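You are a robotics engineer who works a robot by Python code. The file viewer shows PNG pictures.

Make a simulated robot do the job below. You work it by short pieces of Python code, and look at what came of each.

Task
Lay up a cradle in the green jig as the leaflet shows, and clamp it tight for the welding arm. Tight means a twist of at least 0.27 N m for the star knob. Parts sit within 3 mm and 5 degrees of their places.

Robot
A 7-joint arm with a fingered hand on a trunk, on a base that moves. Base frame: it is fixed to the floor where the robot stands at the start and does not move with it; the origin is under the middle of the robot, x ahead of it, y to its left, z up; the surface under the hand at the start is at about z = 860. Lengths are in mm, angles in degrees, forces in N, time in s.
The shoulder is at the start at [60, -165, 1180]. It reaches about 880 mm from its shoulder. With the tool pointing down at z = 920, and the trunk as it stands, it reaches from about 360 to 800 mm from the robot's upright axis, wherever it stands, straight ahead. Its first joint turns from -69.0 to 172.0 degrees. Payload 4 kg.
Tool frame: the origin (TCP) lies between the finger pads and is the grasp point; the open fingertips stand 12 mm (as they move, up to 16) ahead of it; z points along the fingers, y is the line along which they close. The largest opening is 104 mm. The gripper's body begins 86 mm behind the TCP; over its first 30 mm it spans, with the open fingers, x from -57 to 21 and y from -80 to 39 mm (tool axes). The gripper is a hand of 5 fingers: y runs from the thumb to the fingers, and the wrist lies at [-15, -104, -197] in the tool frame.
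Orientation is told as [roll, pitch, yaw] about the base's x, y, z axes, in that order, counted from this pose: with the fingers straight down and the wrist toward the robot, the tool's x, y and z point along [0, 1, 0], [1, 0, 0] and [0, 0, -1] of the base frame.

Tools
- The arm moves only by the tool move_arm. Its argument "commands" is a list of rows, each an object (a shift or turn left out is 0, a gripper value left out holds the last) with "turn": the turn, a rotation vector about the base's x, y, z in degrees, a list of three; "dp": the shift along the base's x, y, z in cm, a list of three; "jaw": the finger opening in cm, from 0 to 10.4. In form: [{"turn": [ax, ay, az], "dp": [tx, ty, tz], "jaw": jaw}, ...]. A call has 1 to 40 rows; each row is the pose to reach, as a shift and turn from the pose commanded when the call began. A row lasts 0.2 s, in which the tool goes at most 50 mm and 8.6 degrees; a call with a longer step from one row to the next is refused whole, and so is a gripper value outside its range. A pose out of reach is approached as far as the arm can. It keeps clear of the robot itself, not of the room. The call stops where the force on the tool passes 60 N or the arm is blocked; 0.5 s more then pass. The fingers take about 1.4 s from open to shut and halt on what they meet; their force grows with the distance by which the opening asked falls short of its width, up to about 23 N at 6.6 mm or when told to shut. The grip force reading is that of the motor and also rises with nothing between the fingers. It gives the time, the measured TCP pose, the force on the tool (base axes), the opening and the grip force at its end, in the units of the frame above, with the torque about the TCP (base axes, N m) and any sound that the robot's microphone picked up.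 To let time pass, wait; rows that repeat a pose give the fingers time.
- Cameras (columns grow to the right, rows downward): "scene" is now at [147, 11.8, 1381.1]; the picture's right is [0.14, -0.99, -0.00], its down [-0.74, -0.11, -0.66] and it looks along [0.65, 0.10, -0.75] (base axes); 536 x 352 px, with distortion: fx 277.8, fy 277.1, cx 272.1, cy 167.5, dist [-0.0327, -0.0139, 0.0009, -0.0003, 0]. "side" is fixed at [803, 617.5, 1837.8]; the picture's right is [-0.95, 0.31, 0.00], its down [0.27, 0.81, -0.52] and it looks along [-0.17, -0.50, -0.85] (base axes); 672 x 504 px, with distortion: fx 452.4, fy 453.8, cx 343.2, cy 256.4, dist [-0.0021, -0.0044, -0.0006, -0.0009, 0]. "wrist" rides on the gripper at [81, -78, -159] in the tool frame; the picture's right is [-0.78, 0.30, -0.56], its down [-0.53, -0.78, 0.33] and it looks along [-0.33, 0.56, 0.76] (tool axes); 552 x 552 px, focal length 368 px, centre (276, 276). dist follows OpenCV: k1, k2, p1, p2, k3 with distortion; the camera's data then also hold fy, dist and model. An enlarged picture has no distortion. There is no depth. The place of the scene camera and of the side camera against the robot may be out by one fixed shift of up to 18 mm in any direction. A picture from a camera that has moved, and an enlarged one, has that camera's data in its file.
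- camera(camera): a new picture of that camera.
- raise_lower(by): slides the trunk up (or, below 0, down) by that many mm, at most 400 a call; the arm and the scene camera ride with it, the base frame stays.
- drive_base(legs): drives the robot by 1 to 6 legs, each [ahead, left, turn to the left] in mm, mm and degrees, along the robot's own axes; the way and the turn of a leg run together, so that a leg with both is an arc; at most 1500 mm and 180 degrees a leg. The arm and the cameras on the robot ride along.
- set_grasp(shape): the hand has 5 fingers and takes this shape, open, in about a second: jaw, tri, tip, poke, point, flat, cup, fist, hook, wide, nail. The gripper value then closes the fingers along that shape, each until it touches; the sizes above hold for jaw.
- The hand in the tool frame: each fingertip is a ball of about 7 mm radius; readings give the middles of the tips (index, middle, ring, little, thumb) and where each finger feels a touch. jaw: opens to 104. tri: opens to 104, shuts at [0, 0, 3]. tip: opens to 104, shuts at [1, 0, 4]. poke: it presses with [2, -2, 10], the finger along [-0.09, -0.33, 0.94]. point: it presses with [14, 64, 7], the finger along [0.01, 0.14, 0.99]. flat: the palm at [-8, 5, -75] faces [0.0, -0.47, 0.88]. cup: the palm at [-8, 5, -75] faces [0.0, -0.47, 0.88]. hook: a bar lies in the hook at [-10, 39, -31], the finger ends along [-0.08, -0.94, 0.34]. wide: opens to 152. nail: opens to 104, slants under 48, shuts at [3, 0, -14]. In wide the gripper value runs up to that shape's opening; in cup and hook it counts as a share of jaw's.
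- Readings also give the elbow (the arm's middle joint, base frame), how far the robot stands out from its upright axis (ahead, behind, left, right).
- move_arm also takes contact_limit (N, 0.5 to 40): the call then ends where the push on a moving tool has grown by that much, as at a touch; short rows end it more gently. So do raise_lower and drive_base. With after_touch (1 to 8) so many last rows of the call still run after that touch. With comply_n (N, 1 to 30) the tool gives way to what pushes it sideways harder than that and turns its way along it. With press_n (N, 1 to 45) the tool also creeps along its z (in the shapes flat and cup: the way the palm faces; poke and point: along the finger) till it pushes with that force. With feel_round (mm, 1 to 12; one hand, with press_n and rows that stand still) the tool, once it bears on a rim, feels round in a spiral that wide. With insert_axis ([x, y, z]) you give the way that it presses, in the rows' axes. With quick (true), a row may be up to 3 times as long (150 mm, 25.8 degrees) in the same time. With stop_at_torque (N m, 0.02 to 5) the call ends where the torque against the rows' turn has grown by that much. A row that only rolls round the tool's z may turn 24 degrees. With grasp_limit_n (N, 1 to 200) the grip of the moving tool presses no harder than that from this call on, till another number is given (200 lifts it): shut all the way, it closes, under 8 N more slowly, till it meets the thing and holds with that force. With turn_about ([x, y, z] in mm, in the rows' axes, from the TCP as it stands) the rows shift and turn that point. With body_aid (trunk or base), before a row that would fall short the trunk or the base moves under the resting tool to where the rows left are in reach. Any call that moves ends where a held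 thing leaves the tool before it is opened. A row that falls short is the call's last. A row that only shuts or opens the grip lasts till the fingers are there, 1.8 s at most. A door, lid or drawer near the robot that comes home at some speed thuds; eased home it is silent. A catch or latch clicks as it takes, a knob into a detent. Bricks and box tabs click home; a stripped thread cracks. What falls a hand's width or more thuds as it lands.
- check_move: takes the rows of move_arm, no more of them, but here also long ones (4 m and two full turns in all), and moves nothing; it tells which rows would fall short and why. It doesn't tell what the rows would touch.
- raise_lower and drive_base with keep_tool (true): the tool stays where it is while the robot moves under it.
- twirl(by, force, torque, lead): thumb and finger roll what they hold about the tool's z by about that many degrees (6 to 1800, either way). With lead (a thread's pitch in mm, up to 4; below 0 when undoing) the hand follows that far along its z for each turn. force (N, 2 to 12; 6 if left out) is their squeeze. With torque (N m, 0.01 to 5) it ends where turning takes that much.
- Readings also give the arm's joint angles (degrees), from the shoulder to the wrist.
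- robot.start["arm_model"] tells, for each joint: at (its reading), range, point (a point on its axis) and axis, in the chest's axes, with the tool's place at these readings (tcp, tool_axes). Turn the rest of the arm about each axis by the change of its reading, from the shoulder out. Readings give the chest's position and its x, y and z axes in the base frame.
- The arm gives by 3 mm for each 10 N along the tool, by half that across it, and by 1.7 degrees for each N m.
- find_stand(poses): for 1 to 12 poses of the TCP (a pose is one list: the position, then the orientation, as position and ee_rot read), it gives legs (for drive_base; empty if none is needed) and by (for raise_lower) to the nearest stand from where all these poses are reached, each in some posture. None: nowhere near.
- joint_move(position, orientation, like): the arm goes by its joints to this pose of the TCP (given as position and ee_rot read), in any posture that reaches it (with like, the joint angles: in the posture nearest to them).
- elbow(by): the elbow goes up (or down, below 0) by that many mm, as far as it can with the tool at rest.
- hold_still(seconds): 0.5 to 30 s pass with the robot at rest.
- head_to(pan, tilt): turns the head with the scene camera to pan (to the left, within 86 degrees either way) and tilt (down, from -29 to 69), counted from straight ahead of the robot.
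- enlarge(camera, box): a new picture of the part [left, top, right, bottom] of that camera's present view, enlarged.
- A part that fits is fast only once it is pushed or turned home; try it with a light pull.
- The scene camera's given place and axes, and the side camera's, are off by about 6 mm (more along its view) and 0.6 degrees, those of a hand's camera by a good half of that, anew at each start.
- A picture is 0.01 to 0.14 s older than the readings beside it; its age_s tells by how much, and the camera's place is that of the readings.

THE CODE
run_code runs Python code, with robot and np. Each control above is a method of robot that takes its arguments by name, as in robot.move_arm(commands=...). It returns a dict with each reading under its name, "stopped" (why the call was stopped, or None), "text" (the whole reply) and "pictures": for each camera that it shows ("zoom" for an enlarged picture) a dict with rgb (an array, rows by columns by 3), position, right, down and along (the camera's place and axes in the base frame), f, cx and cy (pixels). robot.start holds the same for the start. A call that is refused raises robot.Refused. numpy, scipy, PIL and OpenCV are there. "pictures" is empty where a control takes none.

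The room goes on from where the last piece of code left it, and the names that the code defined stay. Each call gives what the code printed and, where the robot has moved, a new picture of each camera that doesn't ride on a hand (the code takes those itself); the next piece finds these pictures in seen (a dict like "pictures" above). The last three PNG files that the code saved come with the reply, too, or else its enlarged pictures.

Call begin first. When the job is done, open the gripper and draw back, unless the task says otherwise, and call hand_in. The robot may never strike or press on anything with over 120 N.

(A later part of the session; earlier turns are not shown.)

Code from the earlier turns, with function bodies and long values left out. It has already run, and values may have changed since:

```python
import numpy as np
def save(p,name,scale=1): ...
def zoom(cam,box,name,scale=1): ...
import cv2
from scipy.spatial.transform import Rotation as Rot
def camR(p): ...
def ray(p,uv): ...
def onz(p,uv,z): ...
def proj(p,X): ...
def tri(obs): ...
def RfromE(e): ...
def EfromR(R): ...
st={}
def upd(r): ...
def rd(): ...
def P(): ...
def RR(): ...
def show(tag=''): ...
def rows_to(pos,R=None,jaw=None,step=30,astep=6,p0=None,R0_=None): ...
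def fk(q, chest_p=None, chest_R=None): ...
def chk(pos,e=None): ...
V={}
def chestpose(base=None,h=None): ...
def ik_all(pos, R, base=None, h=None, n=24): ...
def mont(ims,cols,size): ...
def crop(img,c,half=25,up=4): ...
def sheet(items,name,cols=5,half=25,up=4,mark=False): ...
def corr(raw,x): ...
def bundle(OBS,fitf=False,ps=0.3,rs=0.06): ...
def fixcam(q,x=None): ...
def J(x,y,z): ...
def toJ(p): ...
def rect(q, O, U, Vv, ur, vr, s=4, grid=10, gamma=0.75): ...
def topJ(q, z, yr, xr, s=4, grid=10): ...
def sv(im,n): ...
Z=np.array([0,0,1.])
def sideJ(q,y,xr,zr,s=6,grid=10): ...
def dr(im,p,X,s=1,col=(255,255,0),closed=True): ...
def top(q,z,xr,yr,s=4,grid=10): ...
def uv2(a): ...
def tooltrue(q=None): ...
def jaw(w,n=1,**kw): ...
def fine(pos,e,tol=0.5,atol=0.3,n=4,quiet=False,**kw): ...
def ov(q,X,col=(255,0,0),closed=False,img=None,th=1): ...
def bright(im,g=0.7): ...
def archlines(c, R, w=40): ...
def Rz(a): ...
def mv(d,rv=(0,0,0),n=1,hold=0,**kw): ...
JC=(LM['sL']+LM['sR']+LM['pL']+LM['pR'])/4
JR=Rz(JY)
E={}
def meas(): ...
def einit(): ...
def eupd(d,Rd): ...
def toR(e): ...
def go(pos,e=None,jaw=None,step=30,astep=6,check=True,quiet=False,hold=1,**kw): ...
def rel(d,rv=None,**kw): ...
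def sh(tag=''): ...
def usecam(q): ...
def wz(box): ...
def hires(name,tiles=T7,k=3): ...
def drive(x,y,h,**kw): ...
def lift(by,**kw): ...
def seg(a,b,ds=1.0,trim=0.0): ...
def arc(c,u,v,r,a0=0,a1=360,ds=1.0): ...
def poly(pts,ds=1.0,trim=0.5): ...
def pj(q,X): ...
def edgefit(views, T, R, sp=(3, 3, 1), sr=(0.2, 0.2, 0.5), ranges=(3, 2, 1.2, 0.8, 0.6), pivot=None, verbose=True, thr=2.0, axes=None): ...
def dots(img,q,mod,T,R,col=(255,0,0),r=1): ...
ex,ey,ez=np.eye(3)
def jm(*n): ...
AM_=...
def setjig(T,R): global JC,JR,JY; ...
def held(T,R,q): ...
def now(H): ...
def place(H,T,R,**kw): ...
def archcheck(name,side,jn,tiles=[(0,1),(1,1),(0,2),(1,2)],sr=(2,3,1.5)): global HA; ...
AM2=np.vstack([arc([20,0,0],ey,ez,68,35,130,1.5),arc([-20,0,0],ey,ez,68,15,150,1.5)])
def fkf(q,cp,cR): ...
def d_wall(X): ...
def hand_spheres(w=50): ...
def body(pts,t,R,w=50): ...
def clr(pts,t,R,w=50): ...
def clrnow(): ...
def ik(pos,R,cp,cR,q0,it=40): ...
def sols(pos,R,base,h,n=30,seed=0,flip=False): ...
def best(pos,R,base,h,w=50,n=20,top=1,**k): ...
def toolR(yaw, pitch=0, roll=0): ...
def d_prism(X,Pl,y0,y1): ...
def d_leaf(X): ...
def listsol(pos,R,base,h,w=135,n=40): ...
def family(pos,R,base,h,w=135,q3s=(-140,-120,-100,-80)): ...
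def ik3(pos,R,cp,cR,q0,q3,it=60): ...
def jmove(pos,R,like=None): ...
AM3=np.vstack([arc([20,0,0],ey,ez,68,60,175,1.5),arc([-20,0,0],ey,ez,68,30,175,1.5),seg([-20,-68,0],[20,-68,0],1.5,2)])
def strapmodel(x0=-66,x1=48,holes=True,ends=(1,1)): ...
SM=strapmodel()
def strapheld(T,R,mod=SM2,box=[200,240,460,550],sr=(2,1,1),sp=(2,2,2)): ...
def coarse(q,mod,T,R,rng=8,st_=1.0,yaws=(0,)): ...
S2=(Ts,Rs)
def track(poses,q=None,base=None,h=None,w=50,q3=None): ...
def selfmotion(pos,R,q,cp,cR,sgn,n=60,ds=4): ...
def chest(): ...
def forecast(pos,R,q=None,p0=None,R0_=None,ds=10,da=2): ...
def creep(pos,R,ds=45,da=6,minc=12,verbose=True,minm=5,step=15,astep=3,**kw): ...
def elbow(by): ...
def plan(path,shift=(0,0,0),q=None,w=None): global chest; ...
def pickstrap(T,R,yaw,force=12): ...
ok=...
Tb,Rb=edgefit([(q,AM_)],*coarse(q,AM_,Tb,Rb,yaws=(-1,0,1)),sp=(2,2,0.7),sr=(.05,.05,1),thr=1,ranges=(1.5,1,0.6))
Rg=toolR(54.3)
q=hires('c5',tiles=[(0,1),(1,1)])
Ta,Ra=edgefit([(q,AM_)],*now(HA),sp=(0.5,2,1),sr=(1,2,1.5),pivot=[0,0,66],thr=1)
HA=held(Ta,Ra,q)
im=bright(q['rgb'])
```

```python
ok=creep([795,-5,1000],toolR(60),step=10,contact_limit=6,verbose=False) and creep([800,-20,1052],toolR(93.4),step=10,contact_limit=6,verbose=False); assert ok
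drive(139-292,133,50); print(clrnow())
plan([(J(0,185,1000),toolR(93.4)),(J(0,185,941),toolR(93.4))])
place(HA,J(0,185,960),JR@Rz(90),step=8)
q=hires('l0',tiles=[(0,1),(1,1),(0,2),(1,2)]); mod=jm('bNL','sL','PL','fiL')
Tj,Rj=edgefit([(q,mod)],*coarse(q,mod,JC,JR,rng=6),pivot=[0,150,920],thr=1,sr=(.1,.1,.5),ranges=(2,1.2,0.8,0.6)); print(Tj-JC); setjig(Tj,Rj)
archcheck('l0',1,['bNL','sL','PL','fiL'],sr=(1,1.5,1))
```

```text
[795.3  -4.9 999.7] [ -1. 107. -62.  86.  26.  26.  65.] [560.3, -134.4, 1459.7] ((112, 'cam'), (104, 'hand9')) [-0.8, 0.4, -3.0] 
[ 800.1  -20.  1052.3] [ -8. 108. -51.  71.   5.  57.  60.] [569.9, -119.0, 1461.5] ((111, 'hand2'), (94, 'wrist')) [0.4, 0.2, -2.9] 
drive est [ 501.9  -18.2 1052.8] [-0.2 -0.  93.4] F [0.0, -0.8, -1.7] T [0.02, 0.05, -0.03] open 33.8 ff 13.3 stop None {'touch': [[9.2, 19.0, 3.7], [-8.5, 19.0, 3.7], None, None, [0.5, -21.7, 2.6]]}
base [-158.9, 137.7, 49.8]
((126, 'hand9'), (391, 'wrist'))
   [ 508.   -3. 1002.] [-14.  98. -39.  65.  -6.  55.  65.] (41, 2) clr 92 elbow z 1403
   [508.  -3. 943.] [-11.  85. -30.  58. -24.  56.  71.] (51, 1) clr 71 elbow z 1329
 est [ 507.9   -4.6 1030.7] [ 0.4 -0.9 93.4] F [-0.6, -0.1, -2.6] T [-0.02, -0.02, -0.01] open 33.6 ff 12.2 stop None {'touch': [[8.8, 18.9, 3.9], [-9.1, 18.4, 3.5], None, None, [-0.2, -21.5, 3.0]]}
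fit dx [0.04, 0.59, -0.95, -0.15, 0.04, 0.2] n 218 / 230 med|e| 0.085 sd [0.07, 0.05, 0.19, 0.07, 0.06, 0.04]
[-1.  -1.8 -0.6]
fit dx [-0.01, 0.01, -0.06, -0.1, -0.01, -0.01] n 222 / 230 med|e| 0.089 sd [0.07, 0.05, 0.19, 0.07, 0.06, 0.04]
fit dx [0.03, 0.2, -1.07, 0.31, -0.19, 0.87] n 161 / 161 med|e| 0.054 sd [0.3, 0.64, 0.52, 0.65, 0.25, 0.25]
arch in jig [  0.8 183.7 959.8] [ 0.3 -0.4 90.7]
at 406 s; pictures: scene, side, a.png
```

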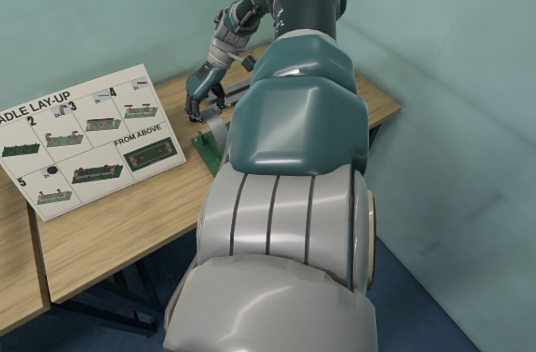

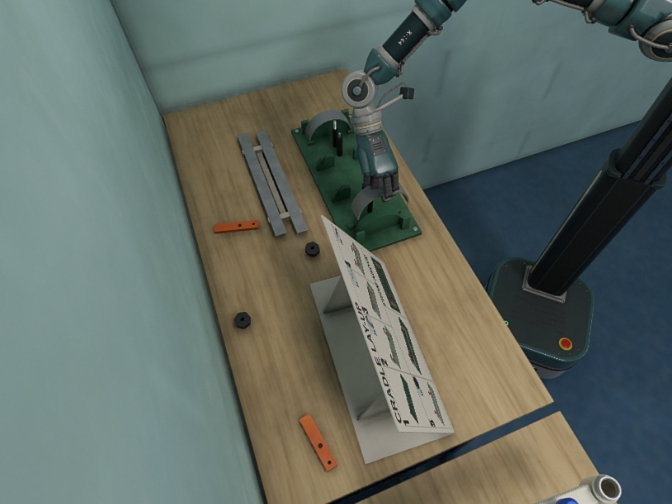

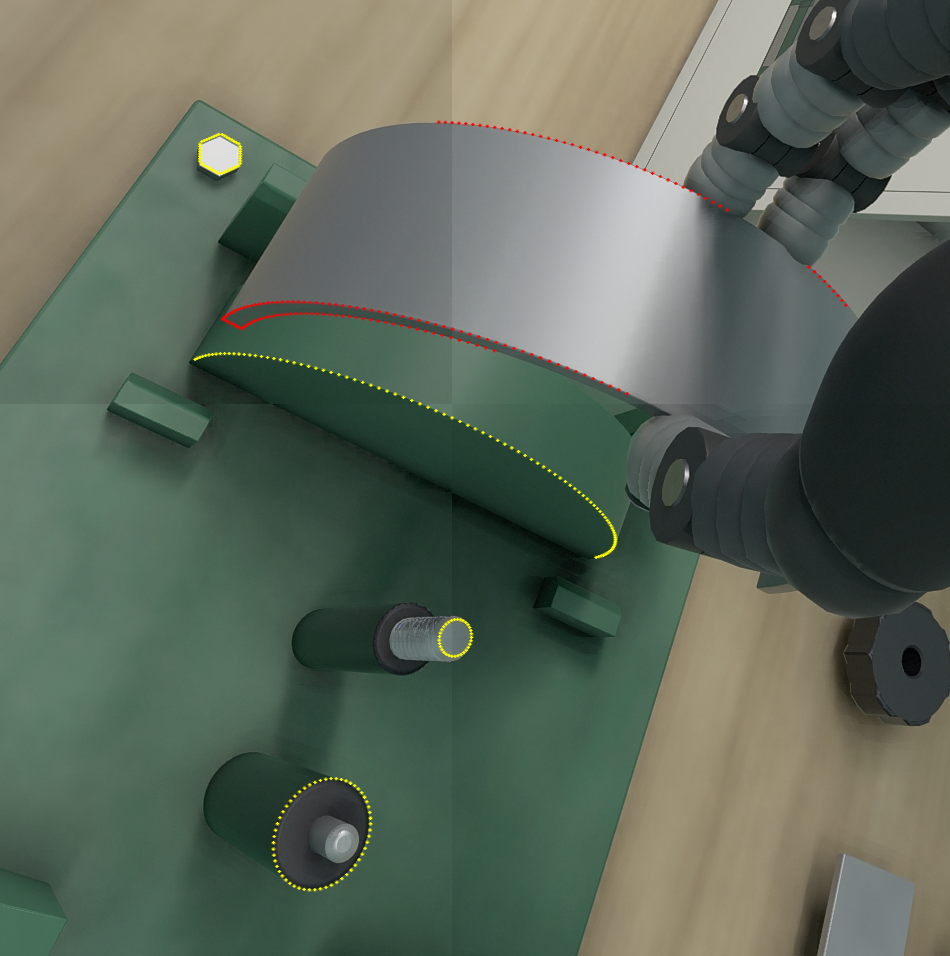

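```python
place(HA,J(0,185,922),JR@Rz(90),step=10,contact_limit=4)
archcheck('l1',1,['bNL','sL','PL'],sr=(1,1.5,1))
place(HA,J(0,185,921),JR@Rz(90),step=10)
place(HA,J(0,185,893),JR@Rz(90),step=5,contact_limit=4)
archcheck('l2',1,['bNL','sL','PL'],sr=(1,1.5,1))
```

```text
est [505.8  -3.1 993.4] [ 0.1 -0.5 92.8] F [0.1, -0.4, -1.4] T [0.03, 0.02, -0.05] open 33.6 ff 12.6 stop None {'touch': [[8.8, 18.9, 4.1], [-9.1, 18.0, 3.8], None, None, [-1.0, -20.8, 3.1]]}
fit dx [1.15, -0.11, -1.83, -0.06, 0.03, -0.02] n 133 / 137 med|e| 0.121 sd [0.09, 0.06, 0.28, 0.08, 0.09, 0.06]
fit dx [0.23, 0.27, -0.25, 0.04, -0.13, -0.24] n 161 / 161 med|e| 0.032 sd [0.3, 0.63, 0.51, 0.63, 0.23, 0.24]
arch in jig [ -2.3 185.4 924.1] [-0.  -0.2 89.8]
 est [507.8  -3.5 990.3] [ 0.2 -0.4 92.9] F [-0.2, 0.7, -2.9] T [0.01, 0.02, -0.01] open 33.6 ff 12.5 stop None {'touch': [[8.9, 19.1, 3.2], [-9.6, 18.6, 4.1], None, None, [0.8, -21.1, 2.6]]}
 est [507.9  -2.6 962.6] [ 0.  -0.3 93. ] F [-0.9, -0.6, -3.1] T [0.0, 0.02, 0.03] open 33.6 ff 12.4 stop None {'touch': [[9.4, 18.6, 3.5], [-9.4, 19.2, 4.0], None, None, [0.2, -20.7, 2.8]]}
fit dx [-1.3, -0.95, 0.92, 0.02, 0.05, 0.09] n 116 / 137 med|e| 0.096 sd [0.1, 0.09, 0.29, 0.08, 0.09, 0.07]
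fit dx [0.11, -0.02, -0.24, 0.02, -0.04, 0.08] n 161 / 161 med|e| 0.032 sd [0.3, 0.62, 0.51, 0.62, 0.23, 0.24]
arch in jig [  1.4 186.6 892.1] [-0.1 -0.  89.9]
at 411 s; pictures: scene, side, a.png
```

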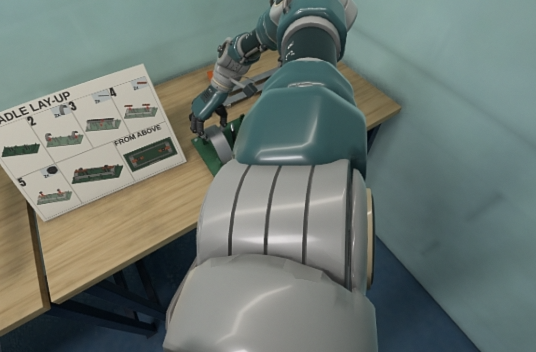

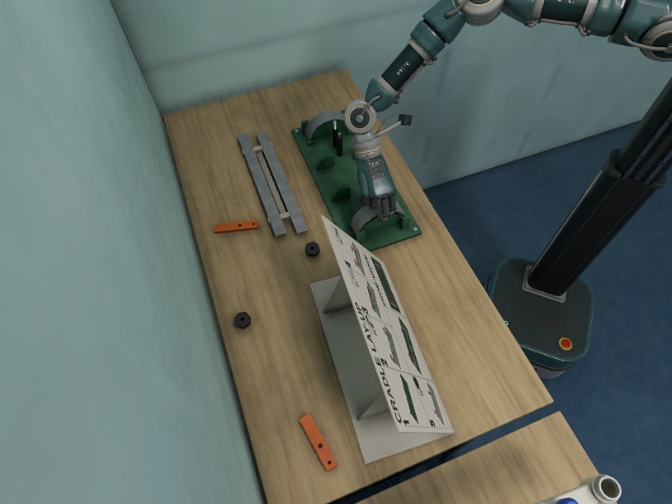

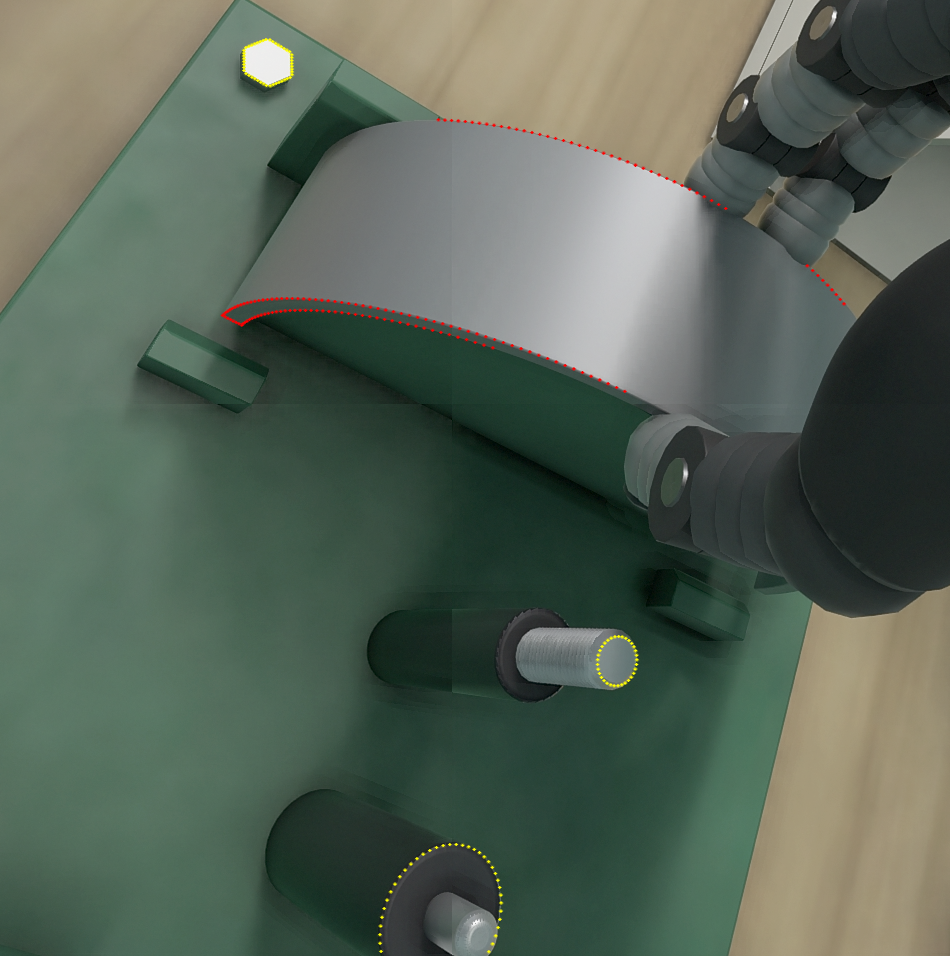

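```python
place(HA,J(0.3,185.3,878),JR@Rz(90),step=3,contact_limit=4)
if not st['stopped']: place(HA,J(0.3,185.3,868.5),JR@Rz(90),step=1,contact_limit=3.5)
rel([0,0,-0.6],hold=2)
jaw(40,2); sh(); jaw(46,2); sh()
rel([0,0,45],step=6,contact_limit=5)
rel([0,0,50],jaw=70)
q=hires('l4',tiles=[(0,1),(1,1),(0,2),(1,2)]); mod=jm('bNL','sL','PL')
Tj,Rj=edgefit([(q,mod)],JC,JR,pivot=[0,150,920],thr=1,sr=(.1,.1,.3)); setjig(Tj,Rj)
Ta,Ra=edgefit([(q,AM2)],J(0,185,871.7),JR@Rz(90),sp=(1,1,1),sr=(.1,1,1),pivot=[0,0,0],thr=1,ranges=(1.5,1,0.6))
im=bright(q['rgb']); dots(im,q,mod,Tj,Rj,(255,255,0)); dots(im,q,AM2,Ta,Ra)
sv(im[700:1656,100:1050],'a.png')
print('arch in jig',(Ta-Tj)@Rj,Rot.from_matrix(Rj.T@Ra).as_euler('xyz',degrees=True))
```

```text
est [507.1  -3.8 948.5] [ 0.2 -0.2 93.1] F [-0.8, 0.4, -2.2] T [0.05, 0.01, 0.04] open 33.6 ff 12.3 stop None {'touch': [[8.7, 19.0, 3.7], [-8.5, 19.2, 4.5], None, None, [0.5, -20.9, 3.1]]}
 est [507.1  -3.9 939.3] [ 0.2 -0.2 93.1] F [-1.4, 1.9, -0.7] T [0.07, -0.01, -0.02] open 33.8 ff 14.1 stop None {'touch': [[8.4, 19.2, 4.0], [-9.2, 19.3, 4.0], None, None, [0.0, -20.9, 2.9]]}
 est [507.1  -4.  939.1] [ 0.2 -0.2 93.1] F [-0.3, 1.9, -0.2] T [0.06, -0.01, 0.02] open 33.3 ff 12.1 stop None {'mean force': [-0.75, 1.63, -0.31], 'touch': [[8.8, 18.7, 3.6], [-8.6, 18.8, 4.2], None, None, [0.3, -20.3, 2.7]]}
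 est [507.1  -4.  939.1] [ 0.2 -0.2 93.1] F [-0.1, 0.6, 0.9] T [0.02, 0.03, 0.02] open 38.8 ff 0.1 stop None {'mean force': [-0.14, 1.17, 0.41]}
 est [507.1  -4.  939.1] [ 0.2 -0.2 93.1] F [-0.2, 0.3, 0.1] T [0.02, 0.02, 0.01] open 45.3 ff 0.0 stop None {'mean force': [-0.28, 0.1, -0.41]}
 est [507.   -4.1 984.2] [ 0.3 -0.1 93.1] F [-0.4, -0.1, -0.2] T [-0.01, -0.02, -0.01] open 45.3 ff 0.1 stop None 
 est [ 507.3   -4.3 1034. ] [ 0.3 -0.1 93.1] F [0.5, -1.0, -0.6] T [0.01, 0.01, 0.02] open 72.8 ff 0.0 stop None 
fit dx [0.04, 0.4, -0.65, -0.04, 0.05, -0.08] n 135 / 137 med|e| 0.108 sd [0.08, 0.07, 0.31, 0.08, 0.09, 0.06]
fit dx [0.47, -0.76, -1.63, -0.0, -0.37, -0.09] n 181 / 181 med|e| 0.039 sd [0.28, 0.27, 0.39, 0.1, 0.18, 0.11]
arch in jig [  0.8 185.5 870.1] [ 0.  -0.4 89.9]
at 422 s; pictures: scene, side, a.png
```

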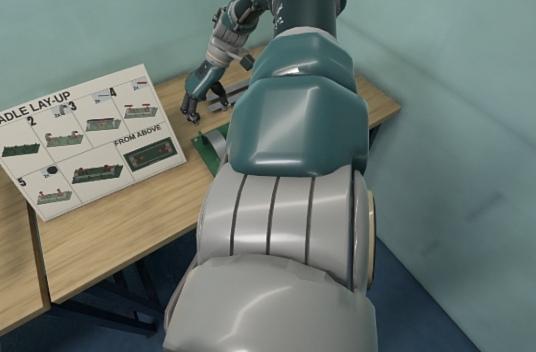

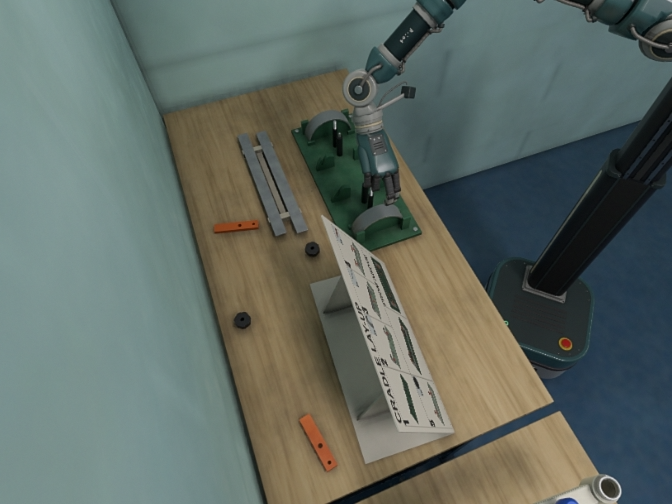

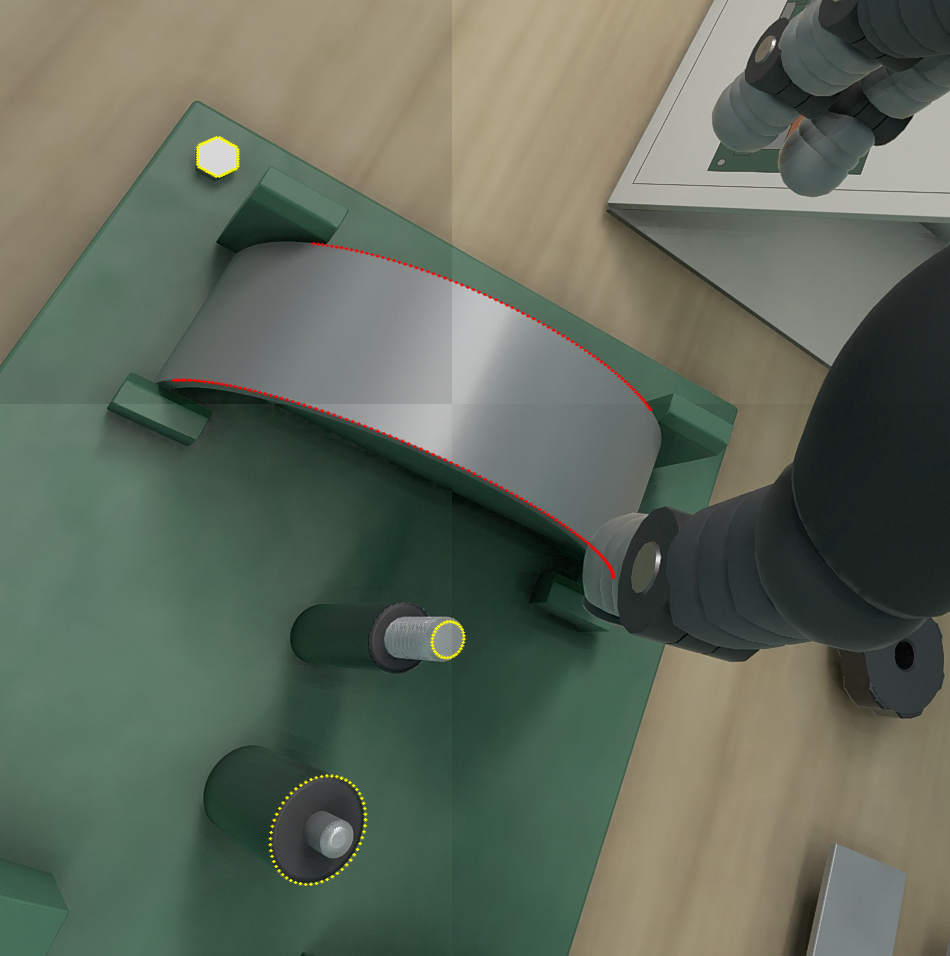

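```python
ok=creep([510,-60,1030],toolR(93.4),contact_limit=6,verbose=False); assert ok
drive(150,110,50); print(clrnow(),E['p'])
ok=creep([735,-70,1010],toolR(95),contact_limit=6,verbose=False); assert ok
drive(272,110,50); print(clrnow(),E['p'],st['chest position'])
upd(robot.set_grasp(shape='wide')); jaw(126,2)
plan([([830,100,970],toolR(98)),([815,300,940],toolR(101,0,2)),([803,448,925],toolR(103.5)),([803,448,866],toolR(103.5)),([815,330,866],toolR(92,0,0)),([812,150,866],toolR(90,0,0)),([805,-10,866],toolR(100,0,0))])
```

```text
[ 510.5  -59.9 1029.8] [-10. 102. -52.  61.   5.  62.  57.] [274.4, -123.9, 1428.0] ((134, 'hand5'), (384, 'wrist')) [-0.8, -0.2, 0.7] 
drive est [ 822.   -89.8 1028.4] [-0.   0.  93.2] F [-0.5, 0.3, 1.0] T [0.02, 0.04, -0.04] open 72.8 ff 0.0 stop None 
base [150.6, 105.8, 49.8]
((170, 'hand2'), (77, 'wrist')) [ 822.   -89.8 1028.4]
[ 734.3  -69.9 1010.1] [ -3. 110. -68.  85.  17.  49.  42.] [572.7, -156.9, 1476.3] ((110, 'hand2'), (160, 'wrist')) [0.2, -0.3, 0.3] 
drive est [ 855.8  -62.2 1010.4] [-0.1 -0.3 95.4] F [0.1, 0.4, 0.0] T [0.02, 0.0, 0.01] open 72.8 ff 0.0 stop None 
base [271.1, 109.7, 50.3]
((184, 'hand2'), (37, 'wrist')) [ 855.8  -62.2 1010.4] [278.5, 107.0, 1375.7]
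   [830 100 970] [-24. 103. -30.  96.  -6.  27.  68.] (37, 2) clr 37 elbow z 1425
   [815 300 940] [-81. 124.  29.  88.  -1.  18.  81.] (-15, 1) clr 36 elbow z 1389
   [803 448 925] [-90. 146.  35.  70.   4.  19.  88.] (-24, 1) clr 35 elbow z 1360
   [803 448 866] [-101.  148.   41.   60.    5.   20.   84.] (-35, 1) clr 40 elbow z 1305
   [815 330 866] [-100.  128.   44.   80.    4.    8.   78.] (-35, 1) clr 43 elbow z 1307
   [812 150 866] [-110.  102.   52.   90.    1.   13.   63.] (-44, 1) clr 33 elbow z 1321
   [805 -10 866] [-120.   91.   52.   81.    6.   36.   41.] (-54, 1) clr 62 elbow z 1334
at 438 s; pictures: scene, side
```

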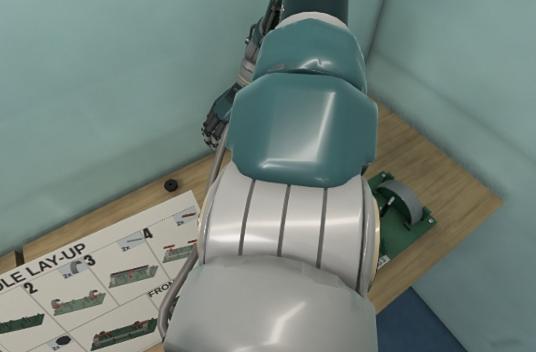

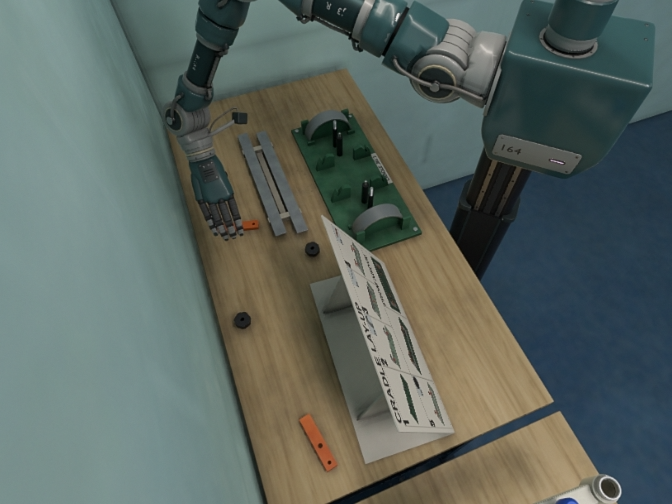

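```python
cp,cR=chest()
for q_,el in selfmotion(E['p'],E['R'],st['joint angles'],cp,cR,-1,n=60)[::5]: print('  ',np.round(q_),np.round(el),clr(*fkf(q_,cp,cR)[:3],126))
for q_,el in selfmotion(E['p'],E['R'],st['joint angles'],cp,cR,1,n=40)[::5]: print('  up',np.round(q_),np.round(el))
```

```text
[ -1. 110. -69.  84.  15.  49.  44.] [ 697. -157. 1470.] ((179, 'hand2'), (34, 'wrist'))
   [ 14. 108. -77.  84.   5.  49.  51.] [ 684. -177. 1460.] ((179, 'hand2'), (34, 'wrist'))
   [ 28. 107. -86.  84.  -4.  49.  57.] [ 671. -194. 1448.] ((179, 'hand2'), (34, 'wrist'))
   [ 42. 107. -94.  84. -13.  49.  63.] [ 658. -209. 1434.] ((179, 'hand2'), (34, 'wrist'))
   [  57.  108. -103.   84.  -22.   51.   69.] [ 646. -223. 1418.] ((179, 'hand2'), (34, 'wrist'))
   [  71.  110. -111.   84.  -31.   53.   75.] [ 632. -235. 1398.] ((179, 'hand2'), (34, 'wrist'))
   [  86.  112. -118.   84.  -40.   56.   81.] [ 618. -245. 1373.] ((179, 'hand2'), (34, 'wrist'))
   [ 100.  115. -123.   84.  -51.   61.   86.] [ 602. -252. 1341.] ((179, 'hand2'), (34, 'wrist'))
   [ 113.  120. -126.   84.  -61.   68.   91.] [ 587. -253. 1302.] ((179, 'hand2'), (34, 'wrist'))
   [ 126.  125. -127.   84.  -72.   76.   95.] [ 573. -244. 1257.] ((179, 'hand2'), (34, 'wrist'))
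   [ 139.  130. -126.   84.  -83.   86.   97.] [ 565. -224. 1210.] ((179, 'hand2'), (34, 'wrist'))
   [ 150.  136. -123.   84.  -94.   96.   98.] [ 564. -193. 1166.] ((179, 'hand2'), (34, 'wrist'))
  up [ -6. 110. -66.  84.  19.  50.  41.] [ 703. -148. 1473.]
  up [-20. 113. -60.  84.  29.  52.  34.] [ 718. -122. 1480.]
  up [-33. 116. -56.  84.  41.  56.  27.] [ 734.  -90. 1482.]
  up [-46. 121. -53.  84.  52.  62.  21.] [ 751.  -52. 1477.]
  up [-58. 126. -53.  84.  64.  70.  16.] [ 765.  -10. 1462.]
  up [-70. 131. -54.  84.  75.  79.  12.] [ 776.   33. 1436.]
  up [-82. 137. -57.  84.  86.  89.  10.] [ 780.   71. 1398.]
  up [-93. 142. -61.  84.  97. 100.  11.] [ 776.  100. 1352.]
at 438 s; pictures: none, as the robot has not moved
```

```python
elbow(-75)
lift(-30)
path=[([830,100,970],toolR(98)),([815,300,940],toolR(101,0,2)),([803,448,925],toolR(103.5)),([803,448,866],toolR(103.5)),([815,330,866],toolR(92,0,0)),([812,150,866],toolR(90,0,0)),([805,-10,866],toolR(100,0,0))]
plan(path)
ok=creep(*path[0],contact_limit=5,verbose=False) and creep(*path[1],contact_limit=5) and creep(*path[2],contact_limit=5)
q=hires('s5',tiles=[(0,1),(1,1),(0,2),(1,2)])
Ts,Rs=edgefit([(q,SM)],*coarse(q,SM,*S2,yaws=(-1,0,1)),sp=(3,3,0.7),sr=(.05,.05,2),ranges=(1.5,1,0.6)); print(Ts,Rot.from_matrix(Rs).as_euler('xyz',degrees=True))
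im=bright(q['rgb']); dots(im,q,SM,Ts,Rs,(0,255,255)); sv(cv2.resize(im,(828,828),interpolation=cv2.INTER_AREA),'a.png')
```

```text
elbow [626.1, -231.4, 1403.4] [  72.  110. -112.   85.  -31.   52.   74.] [ 856.1  -63.3 1010.1] None
trunk est [854.5 -63.2 980. ] [-0.1 -0.3 95.5] F [-0.9, -0.2, -0.4] T [0.01, 0.0, -0.01] open 125.4 ff 0.0 stop None 
[278.4, 103.3, 1351.5]
   [830 100 970] [  67.   98. -103.   99.  -46.   36.  100.] (35, 3) clr 37 elbow z 1356
   [815 300 940] [  70.   69. -102.   90.  -64.   31.  128.] (44, 7) clr 36 elbow z 1299
   [803 448 925] [  72.   46. -102.   73.  -67.   31.  136.] (36, 7) clr 35 elbow z 1271
   [803 448 866] [ 64.  42. -99.  64. -63.  30. 126.] (38, 7) clr 40 elbow z 1232
   [815 330 866] [  66.   60. -108.   83.  -71.   16.  141.] (31, 7) clr 43 elbow z 1235
   [812 150 866] [ 42.  83. -91.  93. -39.  16.  99.] (32, 7) clr 33 elbow z 1270
   [805 -10 866] [ 28.  93. -92.  85.   0.  35.  46.] (51, 4) clr 62 elbow z 1306
[830.1  99.8 970.4] [  67.   98. -103.   99.  -46.   36.  100.] [682.5, -191.4, 1361.1] ((88, 'cam'), (45, 'wrist')) [0.1, 1.3, 0.2] 
[826.7 139.5 964.2] [  66.   93. -102.  100.  -51.   34.  106.] [699.0, -169.9, 1348.9] ((57, 'cam'), (46, 'wrist')) [-0.2, 0.1, -0.3] 
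[823.2 179.3 958.6] [  66.   88. -100.  100.  -56.   32.  114.] [716.8, -146.5, 1336.4] ((37, 'cam'), (46, 'wrist')) [-0.2, -0.5, 0.8] 
[821.4 219.6 951.9] [  67.   82. -100.   97.  -59.   32.  119.] [734.1, -119.1, 1326.4] ((36, 'cam'), (42, 'wrist')) [0.1, -0.4, 1.2] 
[817.7 260.6 946.5] [  68.   76. -100.   95.  -63.   32.  125.] [746.9, -87.4, 1313.4] ((36, 'cam'), (40, 'wrist')) [-0.4, 0.1, -0.8] 
[815.4 300.4 940.2] [  68.   70. -100.   91.  -65.   31.  129.] [759.9, -58.4, 1297.9] ((38, 'cam'), (37, 'wrist')) [0.6, 0.1, 0.6] 
[812.5 337.7 936.5] [  70.   65. -101.   88.  -68.   31.  133.] [765.0, -22.5, 1294.1] ((35, 'cam'), (39, 'wrist')) [0.5, 0.1, 0.0] 
[808.5 374.2 932.2] [  70.   59. -101.   85.  -69.   31.  136.] [773.4, 6.6, 1286.8] ((32, 'cam'), (44, 'wrist')) [0.1, -0.4, 0.0] 
[806.5 410.7 928.8] [  71.   54. -101.   80.  -70.   31.  137.] [772.3, 37.7, 1280.6] ((31, 'cam'), (44, 'wrist')) [0.2, 0.8, -0.5] 
[802.6 448.1 925.1] [  71.   48. -100.   75.  -69.   31.  137.] [770.6, 70.0, 1268.7] ((31, 'cam'), (44, 'wrist')) [-0.3, -0.1, 0.0] 
fit dx [0.08, -0.17, 0.08, 0.01, -0.0, -0.17] n 236 / 236 med|e| 0.032 sd [0.07, 0.07, 0.16, 0.05, 0.05, 0.05]
[802.3 456.4 868.9] [  0.   -0.  103.3]
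at 469 s; pictures: scene, side, a.png
```

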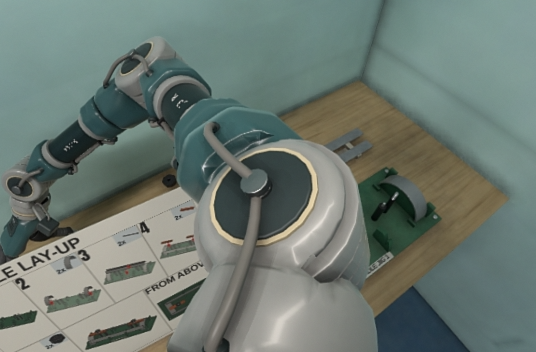

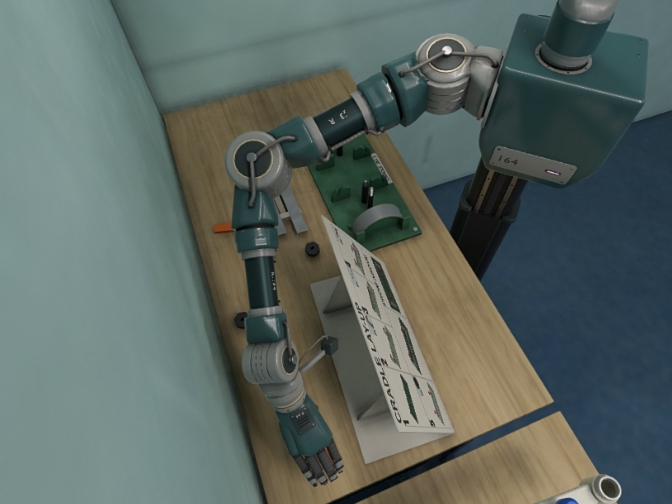

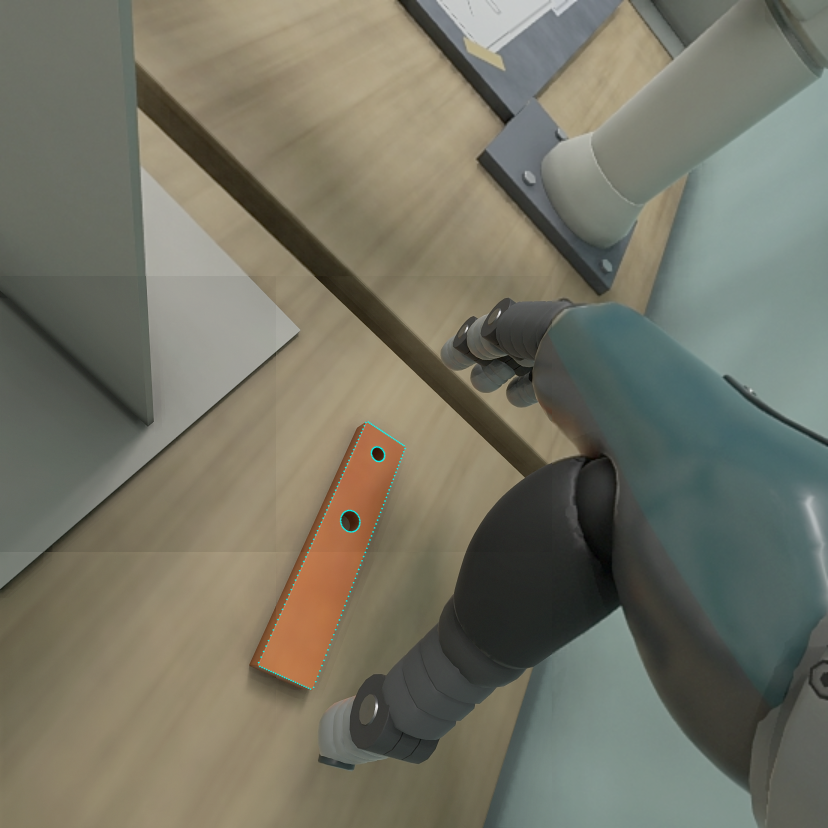

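```python
Rg=toolR(103.3,-0.8,-2)
jaw(124,2)
ok=creep([802,447,878],Rg,ds=30,contact_limit=4,verbose=False); assert ok
go([802,447,871],Rg,step=4,contact_limit=4)
go([802,447,860],Rg,step=1,contact_limit=2.5)
rel([0,0,2.5]); jaw(108,3,grasp_limit_n=5); sh(); einit(); ZS=E['p'][2]
ok=creep([810,400,ZS],toolR(98,-0.8,-2),ds=24,step=8,contact_limit=8,verbose=False); sh()
z=wz([0,100,452,552]); a=bright(z['rgb'])
if ok: ok=creep([815,330,ZS],toolR(92,-0.8,-2),ds=24,step=8,contact_limit=8,verbose=False); sh()
z=wz([0,100,452,552]); sv(np.hstack([a,bright(z['rgb'])]),'a.png')
```

```text
[802.  446.9 877.7] [ 65.  45. -99.  70. -69.  26. 132.] [758.6, 82.3, 1244.9] ((51, 'cam'), (51, 'wrist')) [0.2, -0.5, -0.9] 
 est [801.9 447.1 870.9] [ -2.   -0.8 103.3] F [0.1, 0.5, 0.4] T [-0.01, 0.01, 0.02] open 126.4 ff 0.1 stop None 
 est [803.3 446.8 865.1] [ -2.1  -0.4 103.1] F [-0.4, -2.8, 6.1] T [-0.29, -0.06, -0.01] open 124.0 ff 8.9 stop stopped in row 11: the force on the tool changed by as much as was asked; the commanded pose now lies on the row's line, as far along as the tool got {'touch': [[5.9, 58.1, -3.8], [-6.7, 68.8, 6.1], None, None, [2.7, -67.1, 3.6]], 'stopped in row 11': "the force on the tool changed by as much as was asked; the commanded pose now lies on the row's line, as far along as the tool got"}
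 est [802.8 447.2 865.6] [ -2.1  -0.8 103.3] F [-0.7, -0.7, -0.4] T [-0.02, 0.01, 0.0] open 123.1 ff 0.1 stop stopped in row 2: the held thing left the tool; the commanded pose is now the measured one {'stopped in row 2': 'the held thing left the tool; the commanded pose is now the measured one'}
 est [802.8 447.2 865.6] [ -2.1  -0.8 103.3] F [-0.7, -0.9, 4.3] T [-0.04, -0.01, -0.01] open 110.3 ff 5.3 stop None {'mean force': [-0.26, 0.07, 2.62], 'touch': [[6.9, 56.8, -1.8], [-7.4, 67.9, 8.6], None, None, [0.5, -57.4, -1.1]]}
[809.9 400.  867.8] [  65.   52. -103.   76.  -72.   20.  138.] [763.2, 40.6, 1250.6] ((53, 'cam'), (57, 'wrist')) [-0.1, 2.7, 5.3] 
 est [809.9 400.  867.8] [-2.  -0.8 98. ] F [-0.1, 2.7, 5.3] T [0.1, 0.04, 0.04] open 109.7 ff 4.8 stop None {'touch': [[5.4, 59.4, -1.7], [-8.1, 61.3, 4.1], None, None, [-0.3, -57.1, -1.9]]}
[815.2 330.4 867.7] [  66.   62. -108.   86.  -78.   14.  146.] [763.1, -12.3, 1271.5] ((46, 'cam'), (66, 'wrist')) [0.3, 2.1, 5.5] 
 est [815.2 330.4 867.7] [-2.  -0.8 92.1] F [0.3, 2.1, 5.5] T [-0.05, 0.05, 0.0] open 109.8 ff 5.3 stop None {'touch': [[6.3, 59.1, -2.2], [-8.8, 62.6, 4.3], None, None, [0.0, -57.3, -0.7]]}
at 486 s; pictures: scene, side, a.png
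```

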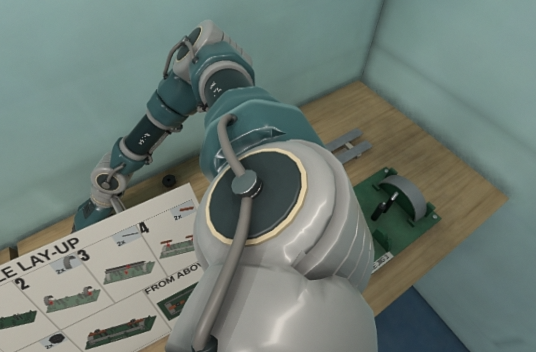

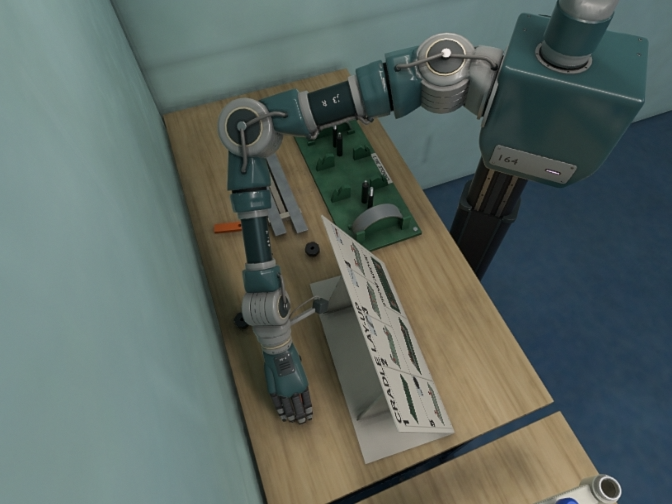

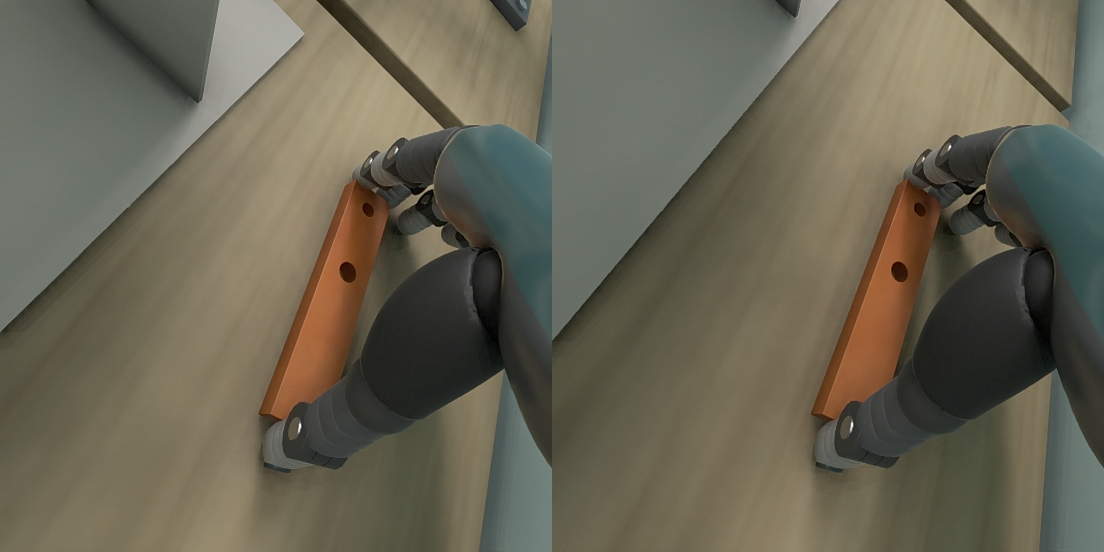

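```python
ZS=868.4
ok=creep([802,230,ZS],toolR(88,-0.8,-1),ds=34,step=10,contact_limit=8,verbose=False) and creep([800,120,ZS],toolR(92,-0.8,-1),ds=34,step=10,contact_limit=8,verbose=False); sh()
z=wz([0,100,452,552]); a=bright(z['rgb'])
if ok: ok=creep([803,0,ZS],toolR(102,-0.8,-1),ds=34,step=10,contact_limit=8,verbose=False); sh()
if ok:
    jaw(126,2,grasp_limit_n=14); rel([0,0,15],step=5); creep([803,0,925],toolR(102),contact_limit=5,verbose=False)
    q=hires('s6',tiles=[(0,1),(1,1),(0,2),(1,2)])
    Ts,Rs=edgefit([(q,SM)],*coarse(q,SM,np.array([803,9,868.8]),Rz(102),yaws=(-2,-1,0,1,2)),sp=(3,3,0.7),sr=(.05,.05,2),ranges=(1.5,1,0.6)); print(Ts,Rot.from_matrix(Rs).as_euler('xyz',degrees=True)); S2=(Ts,Rs)
    im=bright(q['rgb']); dots(im,q,SM,Ts,Rs,(0,255,255)); sv(np.hstack([a,cv2.resize(im,(552,552),interpolation=cv2.INTER_AREA)]),'a.png')
```

```text
[802.5 230.  868.5] [  60.   75. -107.   96.  -74.    9.  140.] [742.2, -89.1, 1296.1] ((26, 'cam'), (86, 'hand9')) [-0.4, 1.9, 3.6] 
[799.9 120.3 868.5] [ 30.  87. -83.  96. -23.  15.  79.] [708.6, -149.8, 1320.5] ((62, 'hand0'), (91, 'wrist')) [0.2, 2.3, 3.9] 
 est [799.9 120.3 868.5] [-1.  -0.8 92. ] F [0.2, 2.3, 3.9] T [0.07, -0.03, -0.02] open 109.5 ff 4.9 stop None {'touch': [[5.5, 59.0, -1.0], [-10.4, 60.6, 3.6], None, None, [-0.3, -55.4, -0.8]]}
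[802.8   0.2 868.6] [ 21.  93. -86.  86.   1.  35.  43.] [702.6, -167.4, 1351.6] ((114, 'hand2'), (77, 'wrist')) [-0.6, 2.5, 2.8] 
 est [802.8   0.2 868.6] [ -1.   -0.8 102. ] F [-0.6, 2.5, 2.8] T [0.13, 0.04, -0.03] open 109.5 ff 4.8 stop None {'touch': [[5.7, 58.4, -1.2], [-8.9, 62.0, 4.0], None, None, [-0.6, -55.7, -2.3]]}
 est [802.8  -0.8 880.3] [ -1.   -0.3 102. ] F [0.4, 0.1, 0.2] T [0.01, 0.02, 0.02] open 127.4 ff 0.1 stop None 
[802.7  -0.6 925.6] [ 21. 102. -82.  94.  -4.  36.  51.] [690.5, -174.7, 1401.4] ((117, 'hand1'), (74, 'wrist')) [0.3, 0.7, -0.4] 
fit dx [-0.41, -0.12, 0.09, 0.01, -0.0, 0.43] n 236 / 236 med|e| 0.052 sd [0.07, 0.07, 0.16, 0.05, 0.05, 0.06]
[801.2  10.6 868.9] [  0.   -0.  102.4]
at 509 s; pictures: scene, side, a.png
```

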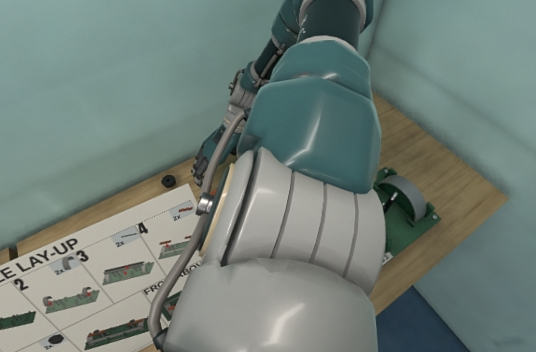

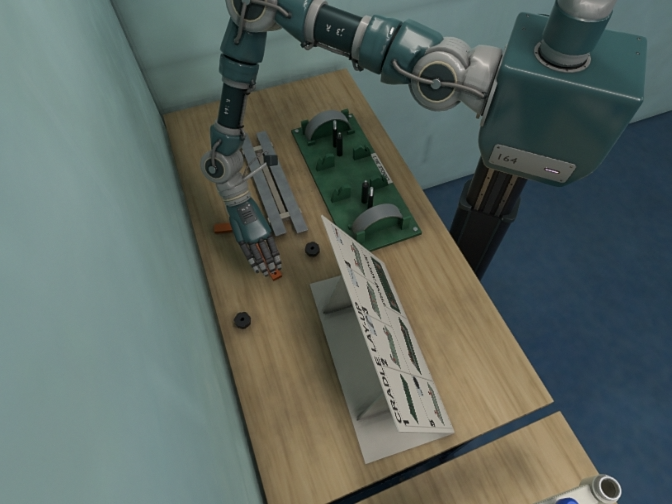

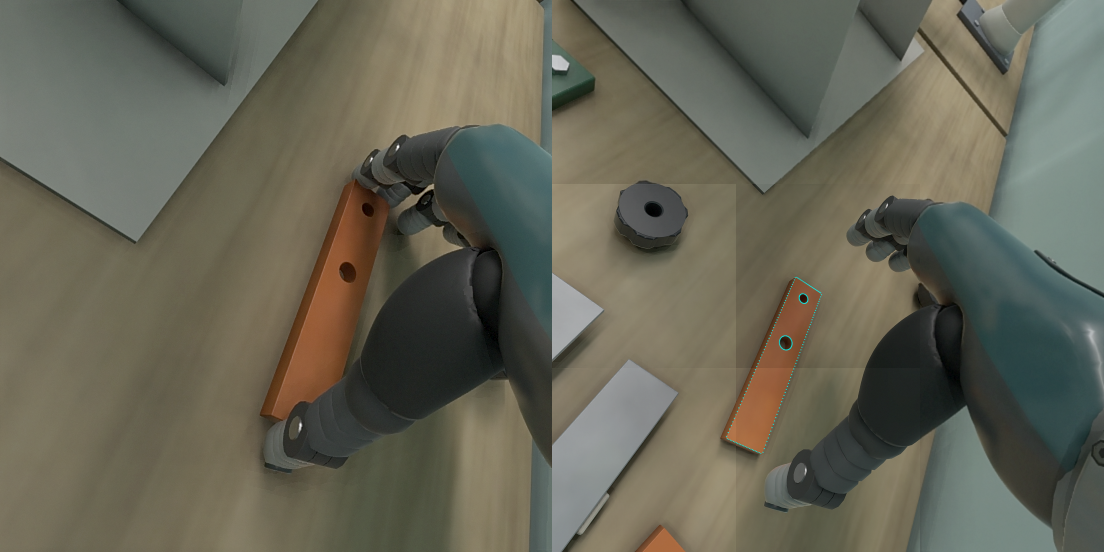

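```python
KM=arc([0,0,0],ex,ey,4.2,ds=0.5)
T,R=edgefit([(V['s6'],KM),(V['c3'],KM),(V['l0'],KM),(V['v1'],KM),(V['v0'],KM),(V['v2'],KM)],np.array([687,14,884.]),np.eye(3),sp=(3,3,4),sr=(.01,.01,.01),ranges=(4,3,2,1.2,0.8)); print(T); K1=T
ims=[top(V[v],T[2],(T[0]-28,T[0]+28),(T[1]-28,T[1]+28),8,grid=5) for v in ('s6','l0')]
for v in ('v2','s4'):
    q=V[v]; c=np.array([892,145,0]); d=c-q['position']; d[2]=0; d/=np.linalg.norm(d); u=np.cross(d,Z)
    ims.append(rect(q,c,u,Z,(-28,28),(850,906),8,grid=5,gamma=0.5))
sv(mont(ims,2,(448,448)),'a.png')
```

```text
fit dx [1.29, -3.2, -1.51, 0.0, -0.0, -0.0] n 312 / 312 med|e| 0.189 sd [0.05, 0.05, 0.07, 0.01, 0.01, 0.01]
[688.3  10.8 882.5]
at 509 s; pictures: a.png
```

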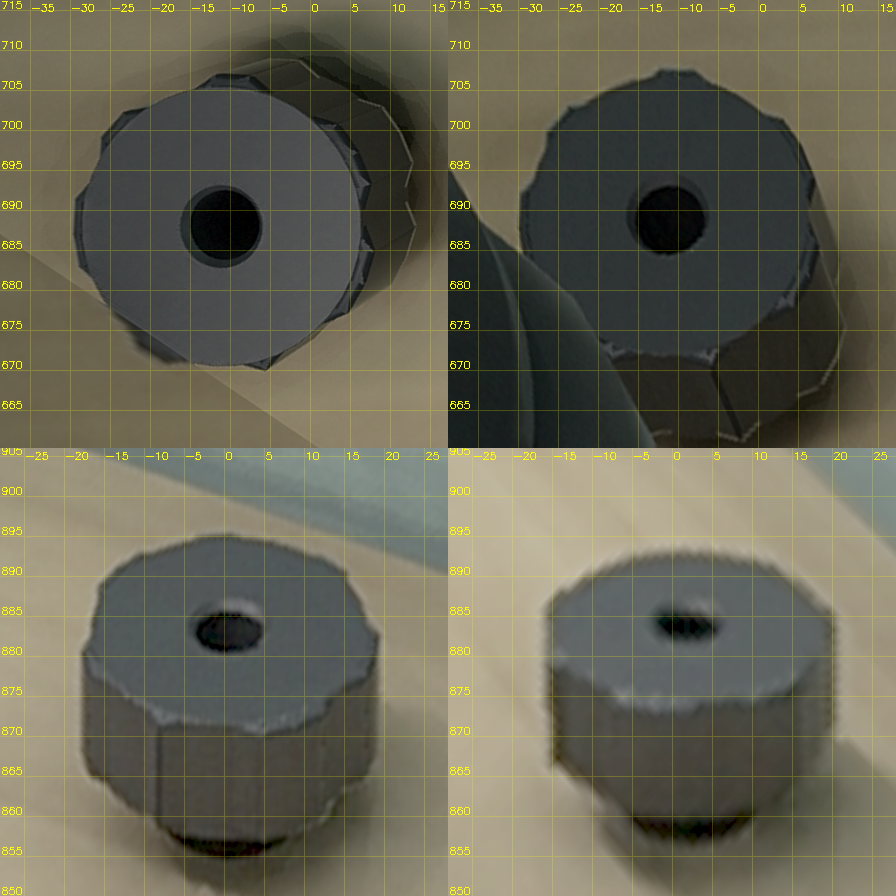

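```python
ok=creep([820,40,960],toolR(95),contact_limit=5,verbose=False)
upd(robot.set_grasp(shape='tri')); jaw(56,2,grasp_limit_n=12)
plan([([870,145,945],toolR(93,0,-16)),([891,145,880],toolR(93,0,-18)),([848,75,885],toolR(93,0,-18))])
ok=creep([872,145,940],toolR(93,0,-18),contact_limit=4)
q=hires('k0',tiles=[(0,1),(1,1),(0,2),(1,2)])
KM2=np.vstack([arc([0,0,0],ex,ey,5.2,ds=0.7),arc([0,0,0],ex,ey,17.7,ds=1.2)])
K2,_=edgefit([(q,KM2)],*coarse(q,KM2,np.array([892,145,883.]),np.eye(3),rng=6),sp=(3,3,0.5),sr=(.01,.01,.01),ranges=(1.5,1,0.6),thr=1); print(K2)
im=bright(q['rgb'],0.6); dots(im,q,KM2,K2,np.eye(3),(0,255,255)); sv(im[600:1500,200:1250],'a.png')
```

```text
[820.6  39.7 959.7] [ 18. 104. -72.  99. -10.  31.  68.] [685.4, -173.6, 1415.2] ((116, 'hand1'), (65, 'wrist')) [0.4, 0.4, -0.7] 
   [870 145 945] [ -5.  93. -38. 101. -57.  10. 108.] (43, 4) clr 39 elbow z 1358
   [891 145 880] [ -4.  80. -36.  90. -65.  14. 105.] (44, 4) clr 20 elbow z 1278
   [848  75 885] [-67.  80.  19.  98. -35.  10.  72.] (-1, 1) clr 25 elbow z 1285
[833.6  66.6 954.8] [ 17. 102. -68. 100. -13.  24.  69.] [691.4, -173.3, 1408.4] ((107, 'cam'), (68, 'wrist')) [-0.4, -0.2, 1.2] 
[846.   92.7 949.7] [ 14. 100. -64. 102. -19.  17.  73.] [700.4, -167.3, 1392.4] ((85, 'cam'), (63, 'hand9')) [-0.7, -0.5, -0.3] 
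[859.4 118.9 945.3] [  9.  97. -56. 102. -27.  11.  80.] [703.9, -163.2, 1380.1] ((68, 'cam'), (52, 'hand9')) [0.4, 0.0, -0.1] 
[872.  144.6 940. ] [-10.  94. -36. 102. -56.   6. 106.] [712.3, -155.2, 1362.0] ((58, 'cam'), (41, 'hand9')) [-0.2, 0.1, -0.2] 
fit dx [-0.33, 0.11, -0.23, -0.0, 0.0, -0.0] n 133 / 138 med|e| 0.199 sd [0.31, 0.21, 0.4, 0.01, 0.01, 0.01]
[893.7 146.1 882.8]
at 522 s; pictures: scene, side, a.png
```

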